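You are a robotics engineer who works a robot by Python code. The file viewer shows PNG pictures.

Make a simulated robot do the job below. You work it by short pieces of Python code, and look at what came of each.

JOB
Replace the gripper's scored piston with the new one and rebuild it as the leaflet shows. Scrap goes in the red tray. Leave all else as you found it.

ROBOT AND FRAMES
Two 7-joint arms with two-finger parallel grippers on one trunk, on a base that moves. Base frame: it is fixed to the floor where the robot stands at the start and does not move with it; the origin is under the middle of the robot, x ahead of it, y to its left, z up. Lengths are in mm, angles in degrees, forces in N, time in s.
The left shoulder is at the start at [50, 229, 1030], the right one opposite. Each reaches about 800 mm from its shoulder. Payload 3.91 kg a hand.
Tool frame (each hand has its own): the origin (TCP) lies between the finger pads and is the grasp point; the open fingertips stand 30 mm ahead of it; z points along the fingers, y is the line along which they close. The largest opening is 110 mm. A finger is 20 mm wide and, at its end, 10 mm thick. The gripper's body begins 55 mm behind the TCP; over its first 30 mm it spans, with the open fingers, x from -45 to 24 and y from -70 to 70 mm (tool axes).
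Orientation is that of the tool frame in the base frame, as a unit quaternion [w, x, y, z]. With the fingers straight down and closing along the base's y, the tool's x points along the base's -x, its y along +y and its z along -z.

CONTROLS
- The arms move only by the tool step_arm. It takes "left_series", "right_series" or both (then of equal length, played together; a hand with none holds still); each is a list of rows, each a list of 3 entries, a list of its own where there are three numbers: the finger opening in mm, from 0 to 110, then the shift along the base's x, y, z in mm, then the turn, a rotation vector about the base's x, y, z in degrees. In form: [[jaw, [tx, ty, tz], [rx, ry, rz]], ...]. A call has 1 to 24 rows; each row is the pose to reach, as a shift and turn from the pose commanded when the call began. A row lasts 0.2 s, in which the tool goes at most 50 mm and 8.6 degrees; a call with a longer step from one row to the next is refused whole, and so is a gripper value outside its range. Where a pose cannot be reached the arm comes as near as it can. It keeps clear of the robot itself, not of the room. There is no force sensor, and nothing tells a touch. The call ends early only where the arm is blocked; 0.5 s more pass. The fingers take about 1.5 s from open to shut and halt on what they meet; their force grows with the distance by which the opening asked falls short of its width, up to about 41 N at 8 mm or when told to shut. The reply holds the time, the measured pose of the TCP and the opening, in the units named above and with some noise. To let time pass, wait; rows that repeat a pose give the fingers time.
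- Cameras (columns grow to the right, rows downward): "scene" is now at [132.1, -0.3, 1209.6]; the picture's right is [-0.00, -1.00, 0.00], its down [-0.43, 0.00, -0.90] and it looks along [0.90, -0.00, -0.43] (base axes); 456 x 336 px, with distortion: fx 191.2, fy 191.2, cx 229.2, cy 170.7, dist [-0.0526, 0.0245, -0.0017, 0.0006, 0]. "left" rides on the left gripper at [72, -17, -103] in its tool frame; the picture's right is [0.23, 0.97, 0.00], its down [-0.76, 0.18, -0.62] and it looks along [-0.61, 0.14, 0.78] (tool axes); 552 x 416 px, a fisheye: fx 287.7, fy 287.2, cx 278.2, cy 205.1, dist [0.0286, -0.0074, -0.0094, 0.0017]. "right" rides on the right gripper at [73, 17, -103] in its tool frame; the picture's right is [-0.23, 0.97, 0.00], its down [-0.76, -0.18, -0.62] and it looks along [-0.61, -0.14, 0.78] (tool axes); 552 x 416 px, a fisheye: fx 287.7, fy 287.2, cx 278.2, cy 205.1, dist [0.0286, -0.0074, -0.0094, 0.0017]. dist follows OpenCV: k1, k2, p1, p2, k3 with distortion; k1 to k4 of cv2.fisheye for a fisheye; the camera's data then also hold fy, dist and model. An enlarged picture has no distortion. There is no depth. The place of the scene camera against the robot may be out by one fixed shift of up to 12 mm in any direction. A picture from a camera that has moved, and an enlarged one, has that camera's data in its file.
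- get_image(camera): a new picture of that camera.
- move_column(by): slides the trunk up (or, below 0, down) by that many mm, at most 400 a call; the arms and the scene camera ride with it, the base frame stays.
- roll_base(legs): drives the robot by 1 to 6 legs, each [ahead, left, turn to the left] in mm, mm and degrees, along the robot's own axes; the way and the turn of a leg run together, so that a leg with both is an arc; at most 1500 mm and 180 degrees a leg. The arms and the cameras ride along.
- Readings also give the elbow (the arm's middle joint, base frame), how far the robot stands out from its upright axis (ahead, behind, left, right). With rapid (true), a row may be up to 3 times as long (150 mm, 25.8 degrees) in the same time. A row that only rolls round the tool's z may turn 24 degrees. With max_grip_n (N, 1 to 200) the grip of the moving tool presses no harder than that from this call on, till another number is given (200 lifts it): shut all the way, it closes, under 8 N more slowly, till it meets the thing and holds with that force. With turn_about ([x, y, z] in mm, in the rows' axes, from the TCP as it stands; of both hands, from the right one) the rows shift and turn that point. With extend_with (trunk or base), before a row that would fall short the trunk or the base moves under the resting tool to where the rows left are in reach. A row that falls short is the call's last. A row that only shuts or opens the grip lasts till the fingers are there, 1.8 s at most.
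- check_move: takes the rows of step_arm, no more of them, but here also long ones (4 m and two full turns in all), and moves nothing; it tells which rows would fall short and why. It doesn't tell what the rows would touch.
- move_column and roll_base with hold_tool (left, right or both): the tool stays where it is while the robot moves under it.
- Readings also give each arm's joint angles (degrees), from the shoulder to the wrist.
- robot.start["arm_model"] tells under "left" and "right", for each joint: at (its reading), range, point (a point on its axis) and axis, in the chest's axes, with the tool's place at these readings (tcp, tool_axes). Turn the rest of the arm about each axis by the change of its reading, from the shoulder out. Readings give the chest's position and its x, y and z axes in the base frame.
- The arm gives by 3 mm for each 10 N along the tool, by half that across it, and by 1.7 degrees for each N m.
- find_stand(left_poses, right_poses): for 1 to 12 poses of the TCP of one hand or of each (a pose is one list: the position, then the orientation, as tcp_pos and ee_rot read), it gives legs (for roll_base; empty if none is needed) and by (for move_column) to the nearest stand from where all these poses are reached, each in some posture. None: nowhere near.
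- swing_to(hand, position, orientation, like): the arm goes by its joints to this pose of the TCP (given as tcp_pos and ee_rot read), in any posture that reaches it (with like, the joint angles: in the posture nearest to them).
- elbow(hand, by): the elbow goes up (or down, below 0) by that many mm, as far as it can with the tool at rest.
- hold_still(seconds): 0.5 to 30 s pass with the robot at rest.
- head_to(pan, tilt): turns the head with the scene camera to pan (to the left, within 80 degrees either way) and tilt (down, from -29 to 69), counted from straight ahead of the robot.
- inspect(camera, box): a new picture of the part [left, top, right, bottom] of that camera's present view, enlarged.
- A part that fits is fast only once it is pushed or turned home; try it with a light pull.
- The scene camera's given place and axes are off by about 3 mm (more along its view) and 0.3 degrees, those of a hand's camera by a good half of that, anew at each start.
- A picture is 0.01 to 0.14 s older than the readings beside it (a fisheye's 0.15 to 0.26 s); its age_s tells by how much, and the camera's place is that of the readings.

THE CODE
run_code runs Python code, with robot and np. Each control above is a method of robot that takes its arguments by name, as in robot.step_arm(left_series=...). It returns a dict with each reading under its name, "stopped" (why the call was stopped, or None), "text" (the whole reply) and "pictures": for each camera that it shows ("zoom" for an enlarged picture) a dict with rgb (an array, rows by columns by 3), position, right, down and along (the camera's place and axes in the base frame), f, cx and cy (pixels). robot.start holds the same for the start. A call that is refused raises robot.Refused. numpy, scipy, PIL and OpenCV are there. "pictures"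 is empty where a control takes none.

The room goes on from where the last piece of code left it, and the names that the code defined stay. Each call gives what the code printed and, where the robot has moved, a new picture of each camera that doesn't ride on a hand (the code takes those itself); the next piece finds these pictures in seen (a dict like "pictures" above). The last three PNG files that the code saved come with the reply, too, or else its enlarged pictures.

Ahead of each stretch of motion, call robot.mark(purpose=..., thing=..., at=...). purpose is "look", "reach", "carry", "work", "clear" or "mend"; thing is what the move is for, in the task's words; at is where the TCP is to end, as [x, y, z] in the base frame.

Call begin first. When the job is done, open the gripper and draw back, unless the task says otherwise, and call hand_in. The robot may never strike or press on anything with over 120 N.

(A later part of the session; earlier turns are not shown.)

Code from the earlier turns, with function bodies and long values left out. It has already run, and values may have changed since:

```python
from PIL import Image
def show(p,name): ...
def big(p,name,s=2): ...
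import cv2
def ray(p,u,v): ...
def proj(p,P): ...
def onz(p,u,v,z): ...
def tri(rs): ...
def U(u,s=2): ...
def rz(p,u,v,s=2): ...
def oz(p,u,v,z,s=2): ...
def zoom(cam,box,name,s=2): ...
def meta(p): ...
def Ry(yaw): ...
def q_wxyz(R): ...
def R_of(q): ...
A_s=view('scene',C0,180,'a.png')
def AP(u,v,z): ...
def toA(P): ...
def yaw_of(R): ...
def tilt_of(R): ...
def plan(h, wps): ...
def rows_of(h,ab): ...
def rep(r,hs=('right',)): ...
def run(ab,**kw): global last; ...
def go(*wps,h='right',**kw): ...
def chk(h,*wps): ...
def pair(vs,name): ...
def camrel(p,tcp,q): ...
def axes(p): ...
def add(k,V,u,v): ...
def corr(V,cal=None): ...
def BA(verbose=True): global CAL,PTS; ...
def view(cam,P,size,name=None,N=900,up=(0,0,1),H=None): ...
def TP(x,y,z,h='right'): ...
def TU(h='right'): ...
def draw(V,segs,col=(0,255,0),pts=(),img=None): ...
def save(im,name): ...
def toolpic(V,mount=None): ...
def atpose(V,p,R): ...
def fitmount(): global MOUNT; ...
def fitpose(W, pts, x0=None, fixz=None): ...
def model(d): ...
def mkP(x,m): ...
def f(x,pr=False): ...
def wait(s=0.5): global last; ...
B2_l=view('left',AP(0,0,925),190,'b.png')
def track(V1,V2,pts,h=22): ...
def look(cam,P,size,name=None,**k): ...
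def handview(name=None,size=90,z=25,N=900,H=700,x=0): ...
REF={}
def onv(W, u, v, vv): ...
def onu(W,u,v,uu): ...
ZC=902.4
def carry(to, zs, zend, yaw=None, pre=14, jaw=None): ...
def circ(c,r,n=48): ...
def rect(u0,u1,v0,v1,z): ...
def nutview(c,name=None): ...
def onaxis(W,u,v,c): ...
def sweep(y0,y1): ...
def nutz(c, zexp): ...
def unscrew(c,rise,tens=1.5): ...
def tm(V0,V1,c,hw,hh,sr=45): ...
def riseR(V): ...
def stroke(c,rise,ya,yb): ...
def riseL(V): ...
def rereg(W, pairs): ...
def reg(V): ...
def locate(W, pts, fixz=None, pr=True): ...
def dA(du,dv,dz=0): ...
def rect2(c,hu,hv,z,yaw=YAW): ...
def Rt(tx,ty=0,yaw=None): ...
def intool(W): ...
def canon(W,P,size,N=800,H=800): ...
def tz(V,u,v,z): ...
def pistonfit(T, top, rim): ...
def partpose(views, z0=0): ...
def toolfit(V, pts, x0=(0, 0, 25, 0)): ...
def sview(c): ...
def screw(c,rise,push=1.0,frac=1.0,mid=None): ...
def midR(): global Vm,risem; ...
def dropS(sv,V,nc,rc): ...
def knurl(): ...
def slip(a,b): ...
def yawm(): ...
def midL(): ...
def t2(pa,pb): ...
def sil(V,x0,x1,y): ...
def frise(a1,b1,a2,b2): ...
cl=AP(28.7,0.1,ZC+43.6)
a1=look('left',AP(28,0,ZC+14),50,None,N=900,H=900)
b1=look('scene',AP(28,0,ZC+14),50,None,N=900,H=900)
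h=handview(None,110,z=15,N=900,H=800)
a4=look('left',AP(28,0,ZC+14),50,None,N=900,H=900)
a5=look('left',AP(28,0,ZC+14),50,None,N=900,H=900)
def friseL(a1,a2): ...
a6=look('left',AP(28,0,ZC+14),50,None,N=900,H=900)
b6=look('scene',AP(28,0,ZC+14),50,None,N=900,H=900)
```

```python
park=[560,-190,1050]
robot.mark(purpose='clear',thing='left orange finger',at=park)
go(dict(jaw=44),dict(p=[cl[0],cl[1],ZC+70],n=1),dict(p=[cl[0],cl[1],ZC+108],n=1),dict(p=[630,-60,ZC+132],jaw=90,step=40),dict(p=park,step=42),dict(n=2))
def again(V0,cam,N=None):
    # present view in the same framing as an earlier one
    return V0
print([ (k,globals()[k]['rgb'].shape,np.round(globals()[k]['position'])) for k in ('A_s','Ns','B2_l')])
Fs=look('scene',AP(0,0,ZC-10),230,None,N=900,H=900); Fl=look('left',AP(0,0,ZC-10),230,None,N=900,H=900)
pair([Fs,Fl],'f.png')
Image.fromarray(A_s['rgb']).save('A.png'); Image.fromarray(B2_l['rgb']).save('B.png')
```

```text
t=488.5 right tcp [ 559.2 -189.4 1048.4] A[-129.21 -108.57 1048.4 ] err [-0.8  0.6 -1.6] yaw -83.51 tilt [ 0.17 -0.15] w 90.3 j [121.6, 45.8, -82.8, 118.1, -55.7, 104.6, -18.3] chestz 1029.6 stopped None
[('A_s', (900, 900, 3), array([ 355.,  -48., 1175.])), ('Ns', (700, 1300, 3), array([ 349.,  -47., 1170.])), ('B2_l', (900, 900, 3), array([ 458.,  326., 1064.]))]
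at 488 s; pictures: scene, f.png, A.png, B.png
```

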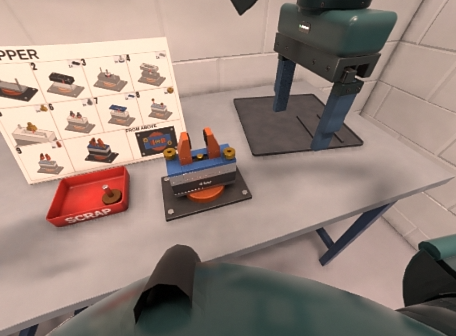

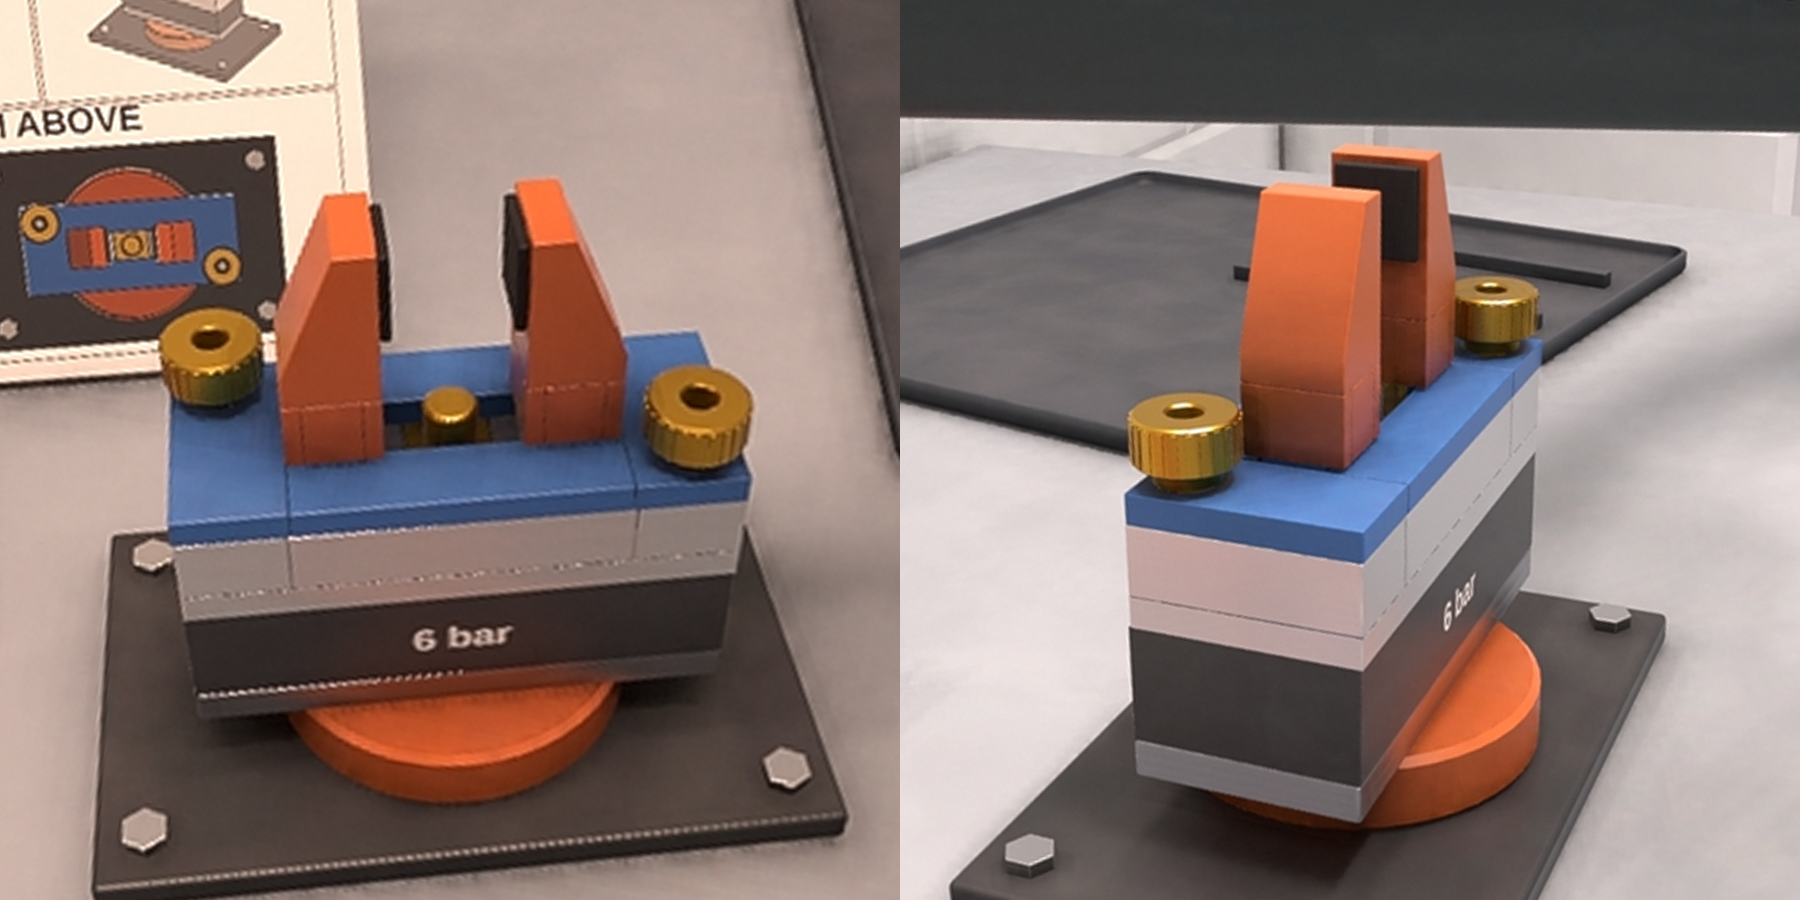

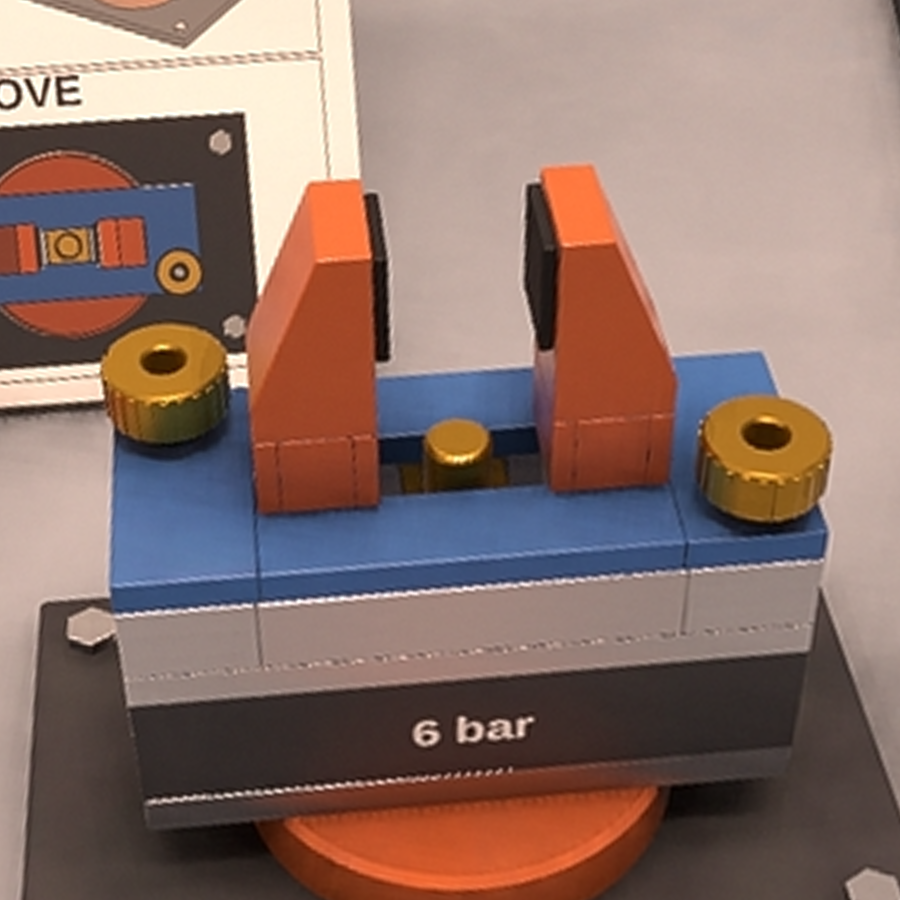

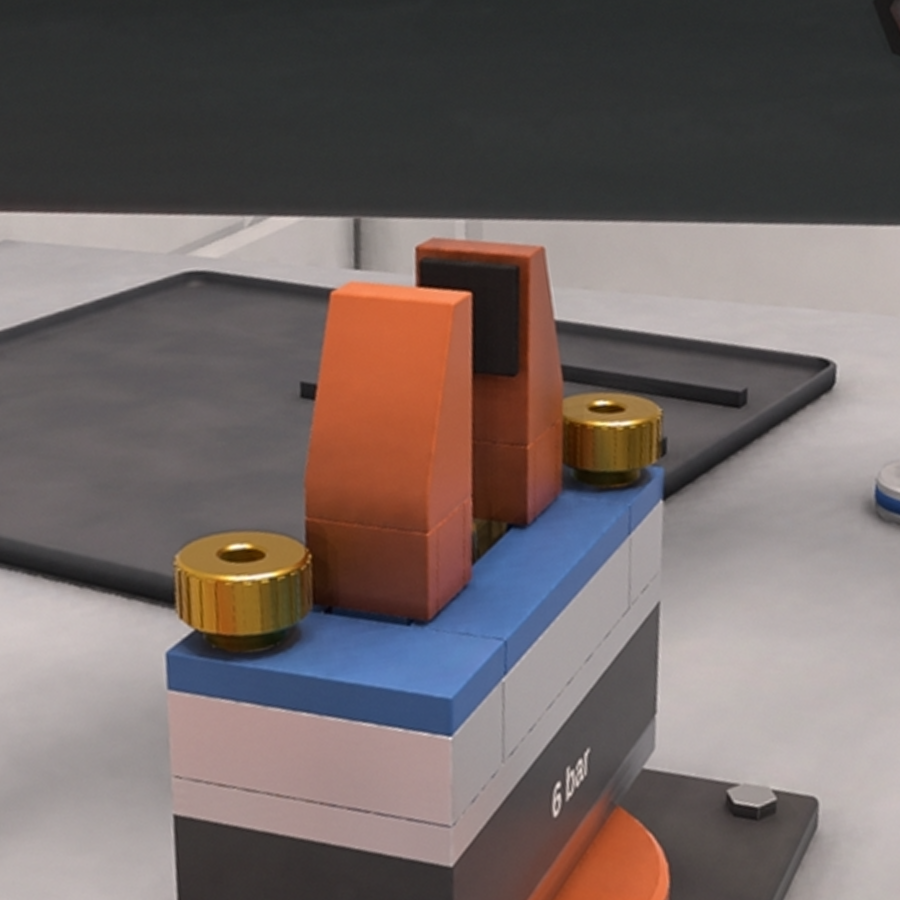

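```python
def warp_to(V,V0,P):
    # re-project V into the framing of V0 about the point P (same scale and centre)
    H,N=V0['rgb'].shape[:2]
    uu,vv=np.meshgrid(np.arange(N),np.arange(H))
    d=((uu-V0['cx'])/V0['f'])[...,None]*np.array(V0['right'])+((vv-V0['cy'])/V0['f'])[...,None]*np.array(V0['down'])+np.array(V0['along'])
    n=np.array(V0['along']); t=((np.array(P)-V0['position'])@n)/(d@n); X=np.array(V0['position'])+d*t[...,None]
    uv=proj(V,X.reshape(-1,3)).reshape(H,N,2).astype('float32')
    W=dict(V0); W['rgb']=cv2.remap(V['rgb'],uv[...,0],uv[...,1],cv2.INTER_CUBIC); return W
Fl2=look('left',AP(0,0,ZC+5),230,None,N=1100,H=1100); Wl=warp_to(Fl2,B2_l,AP(0,0,ZC+10))
ref,q=tm(B2_l,Wl,(452,715),40,40,sr=60)
for nm,c,hw,hh in [('left nut',(243,560),60,35),('right nut',(610,412),45,25),('left finger top',(400,297),75,22),('right finger top',(485,255),65,20),('cover corner L',(180,670),25,30),('body bottom',(640,750),25,30)]:
    d,q=tm(B2_l,Wl,c,hw,hh,sr=60); print(nm,np.round((d-ref)/5.0,2),round(q,2))
pair([B2_l,Wl],'w.png')
r=robot.inspect(camera='scene',box=[30,150,150,240]); Image.fromarray(r['pictures']['zoom']['rgb']).resize((912,672)).save('t.png')
now=robot.get_image(camera='scene')['pictures']['scene']['rgb']; st=robot.start['pictures']['scene']['rgb']
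Image.fromarray(np.hstack([st,now])).resize((1824,672),Image.LANCZOS).save('o.png')
```

```text
left nut [-0.77  0.04] 0.97
right nut [-0.66  0.09] 0.98
left finger top [-0.26  0.33] 0.99
right finger top [-0.45  0.38] 0.96
cover corner L [0.14 0.02] 0.98
body bottom [-0.89 -0.16] 0.99
at 488 s; pictures: w.png, t.png, o.png
```

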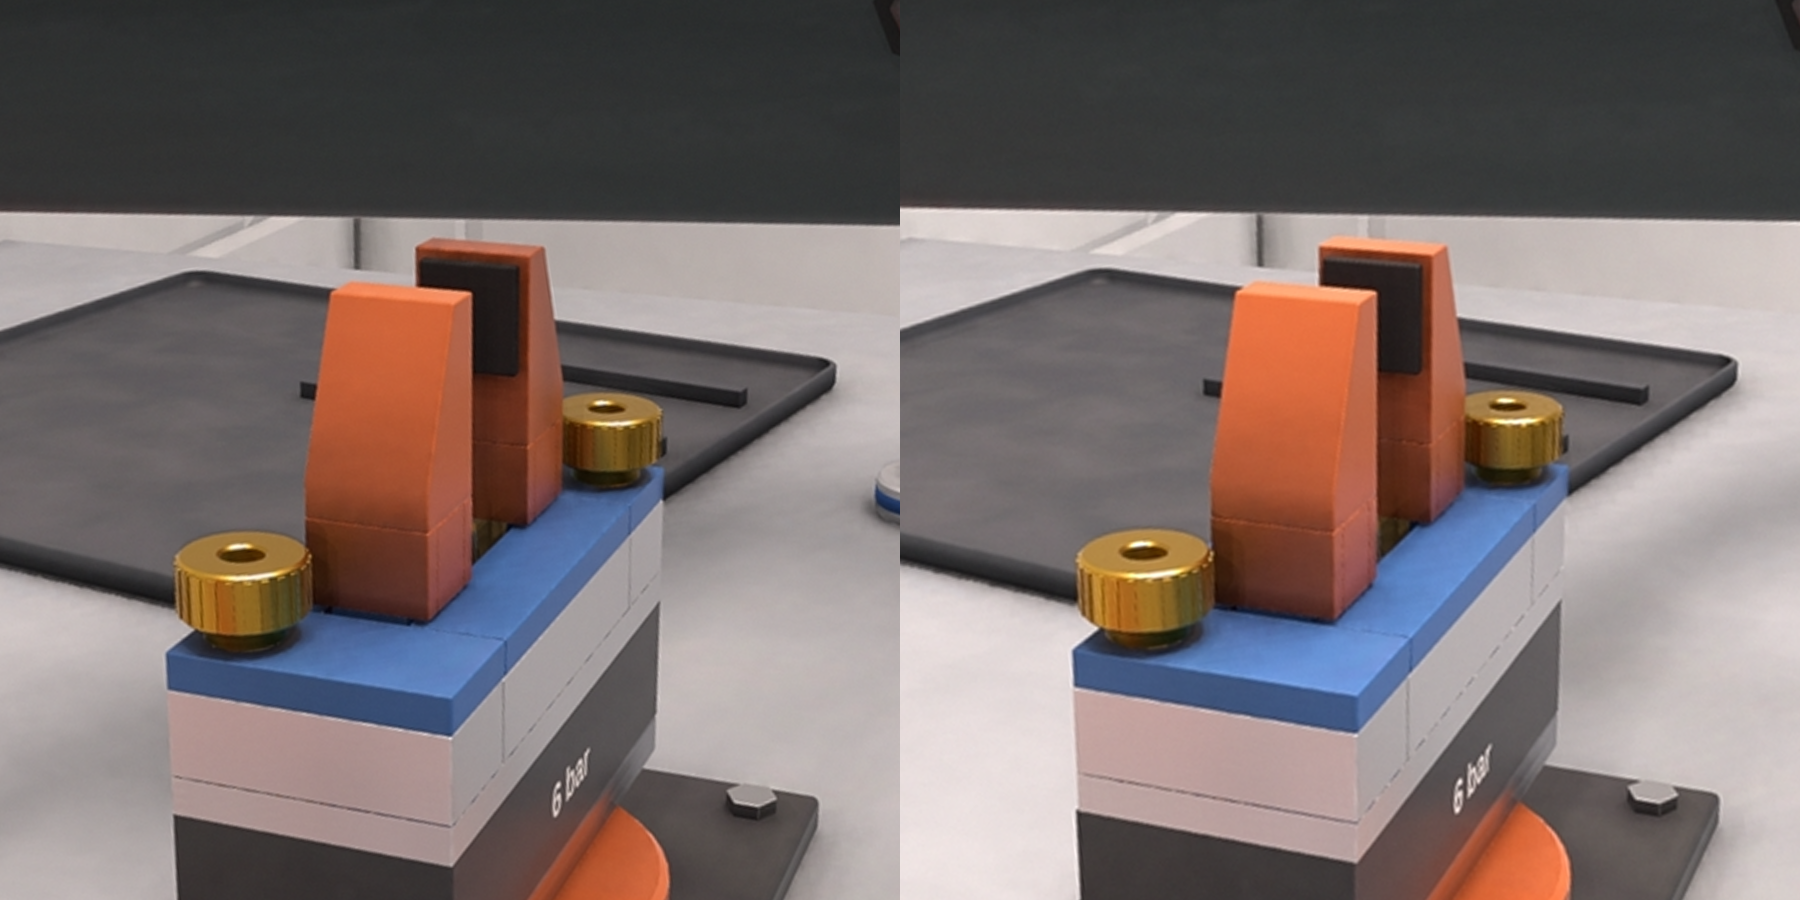

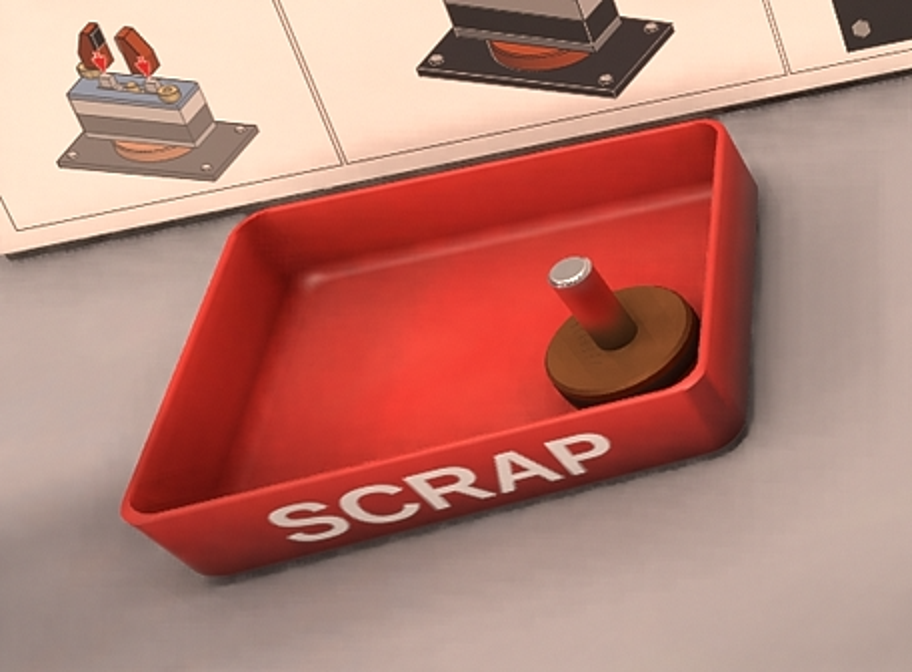

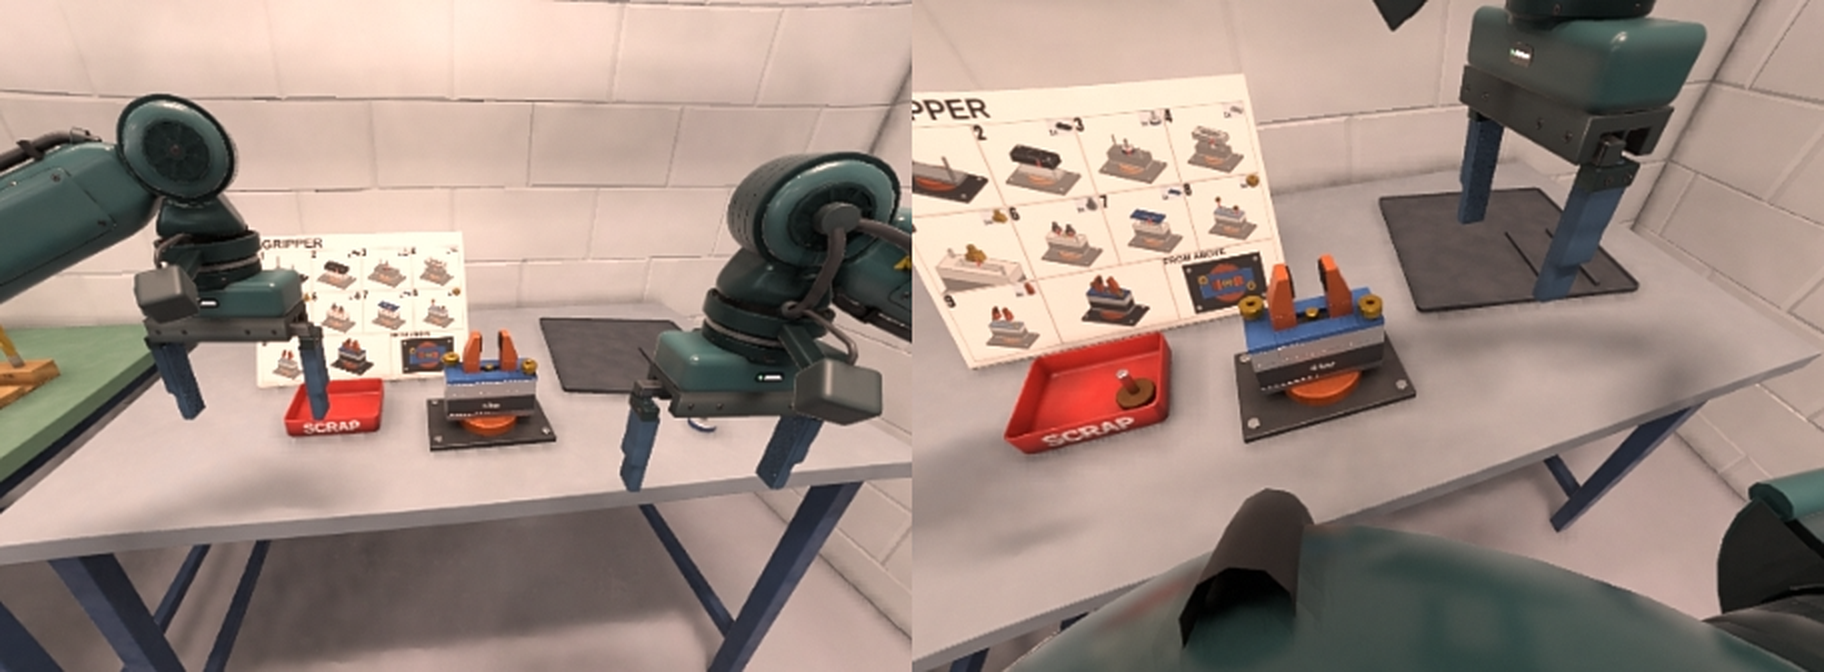

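Request:
hand_in()

```text
Handed in.
```

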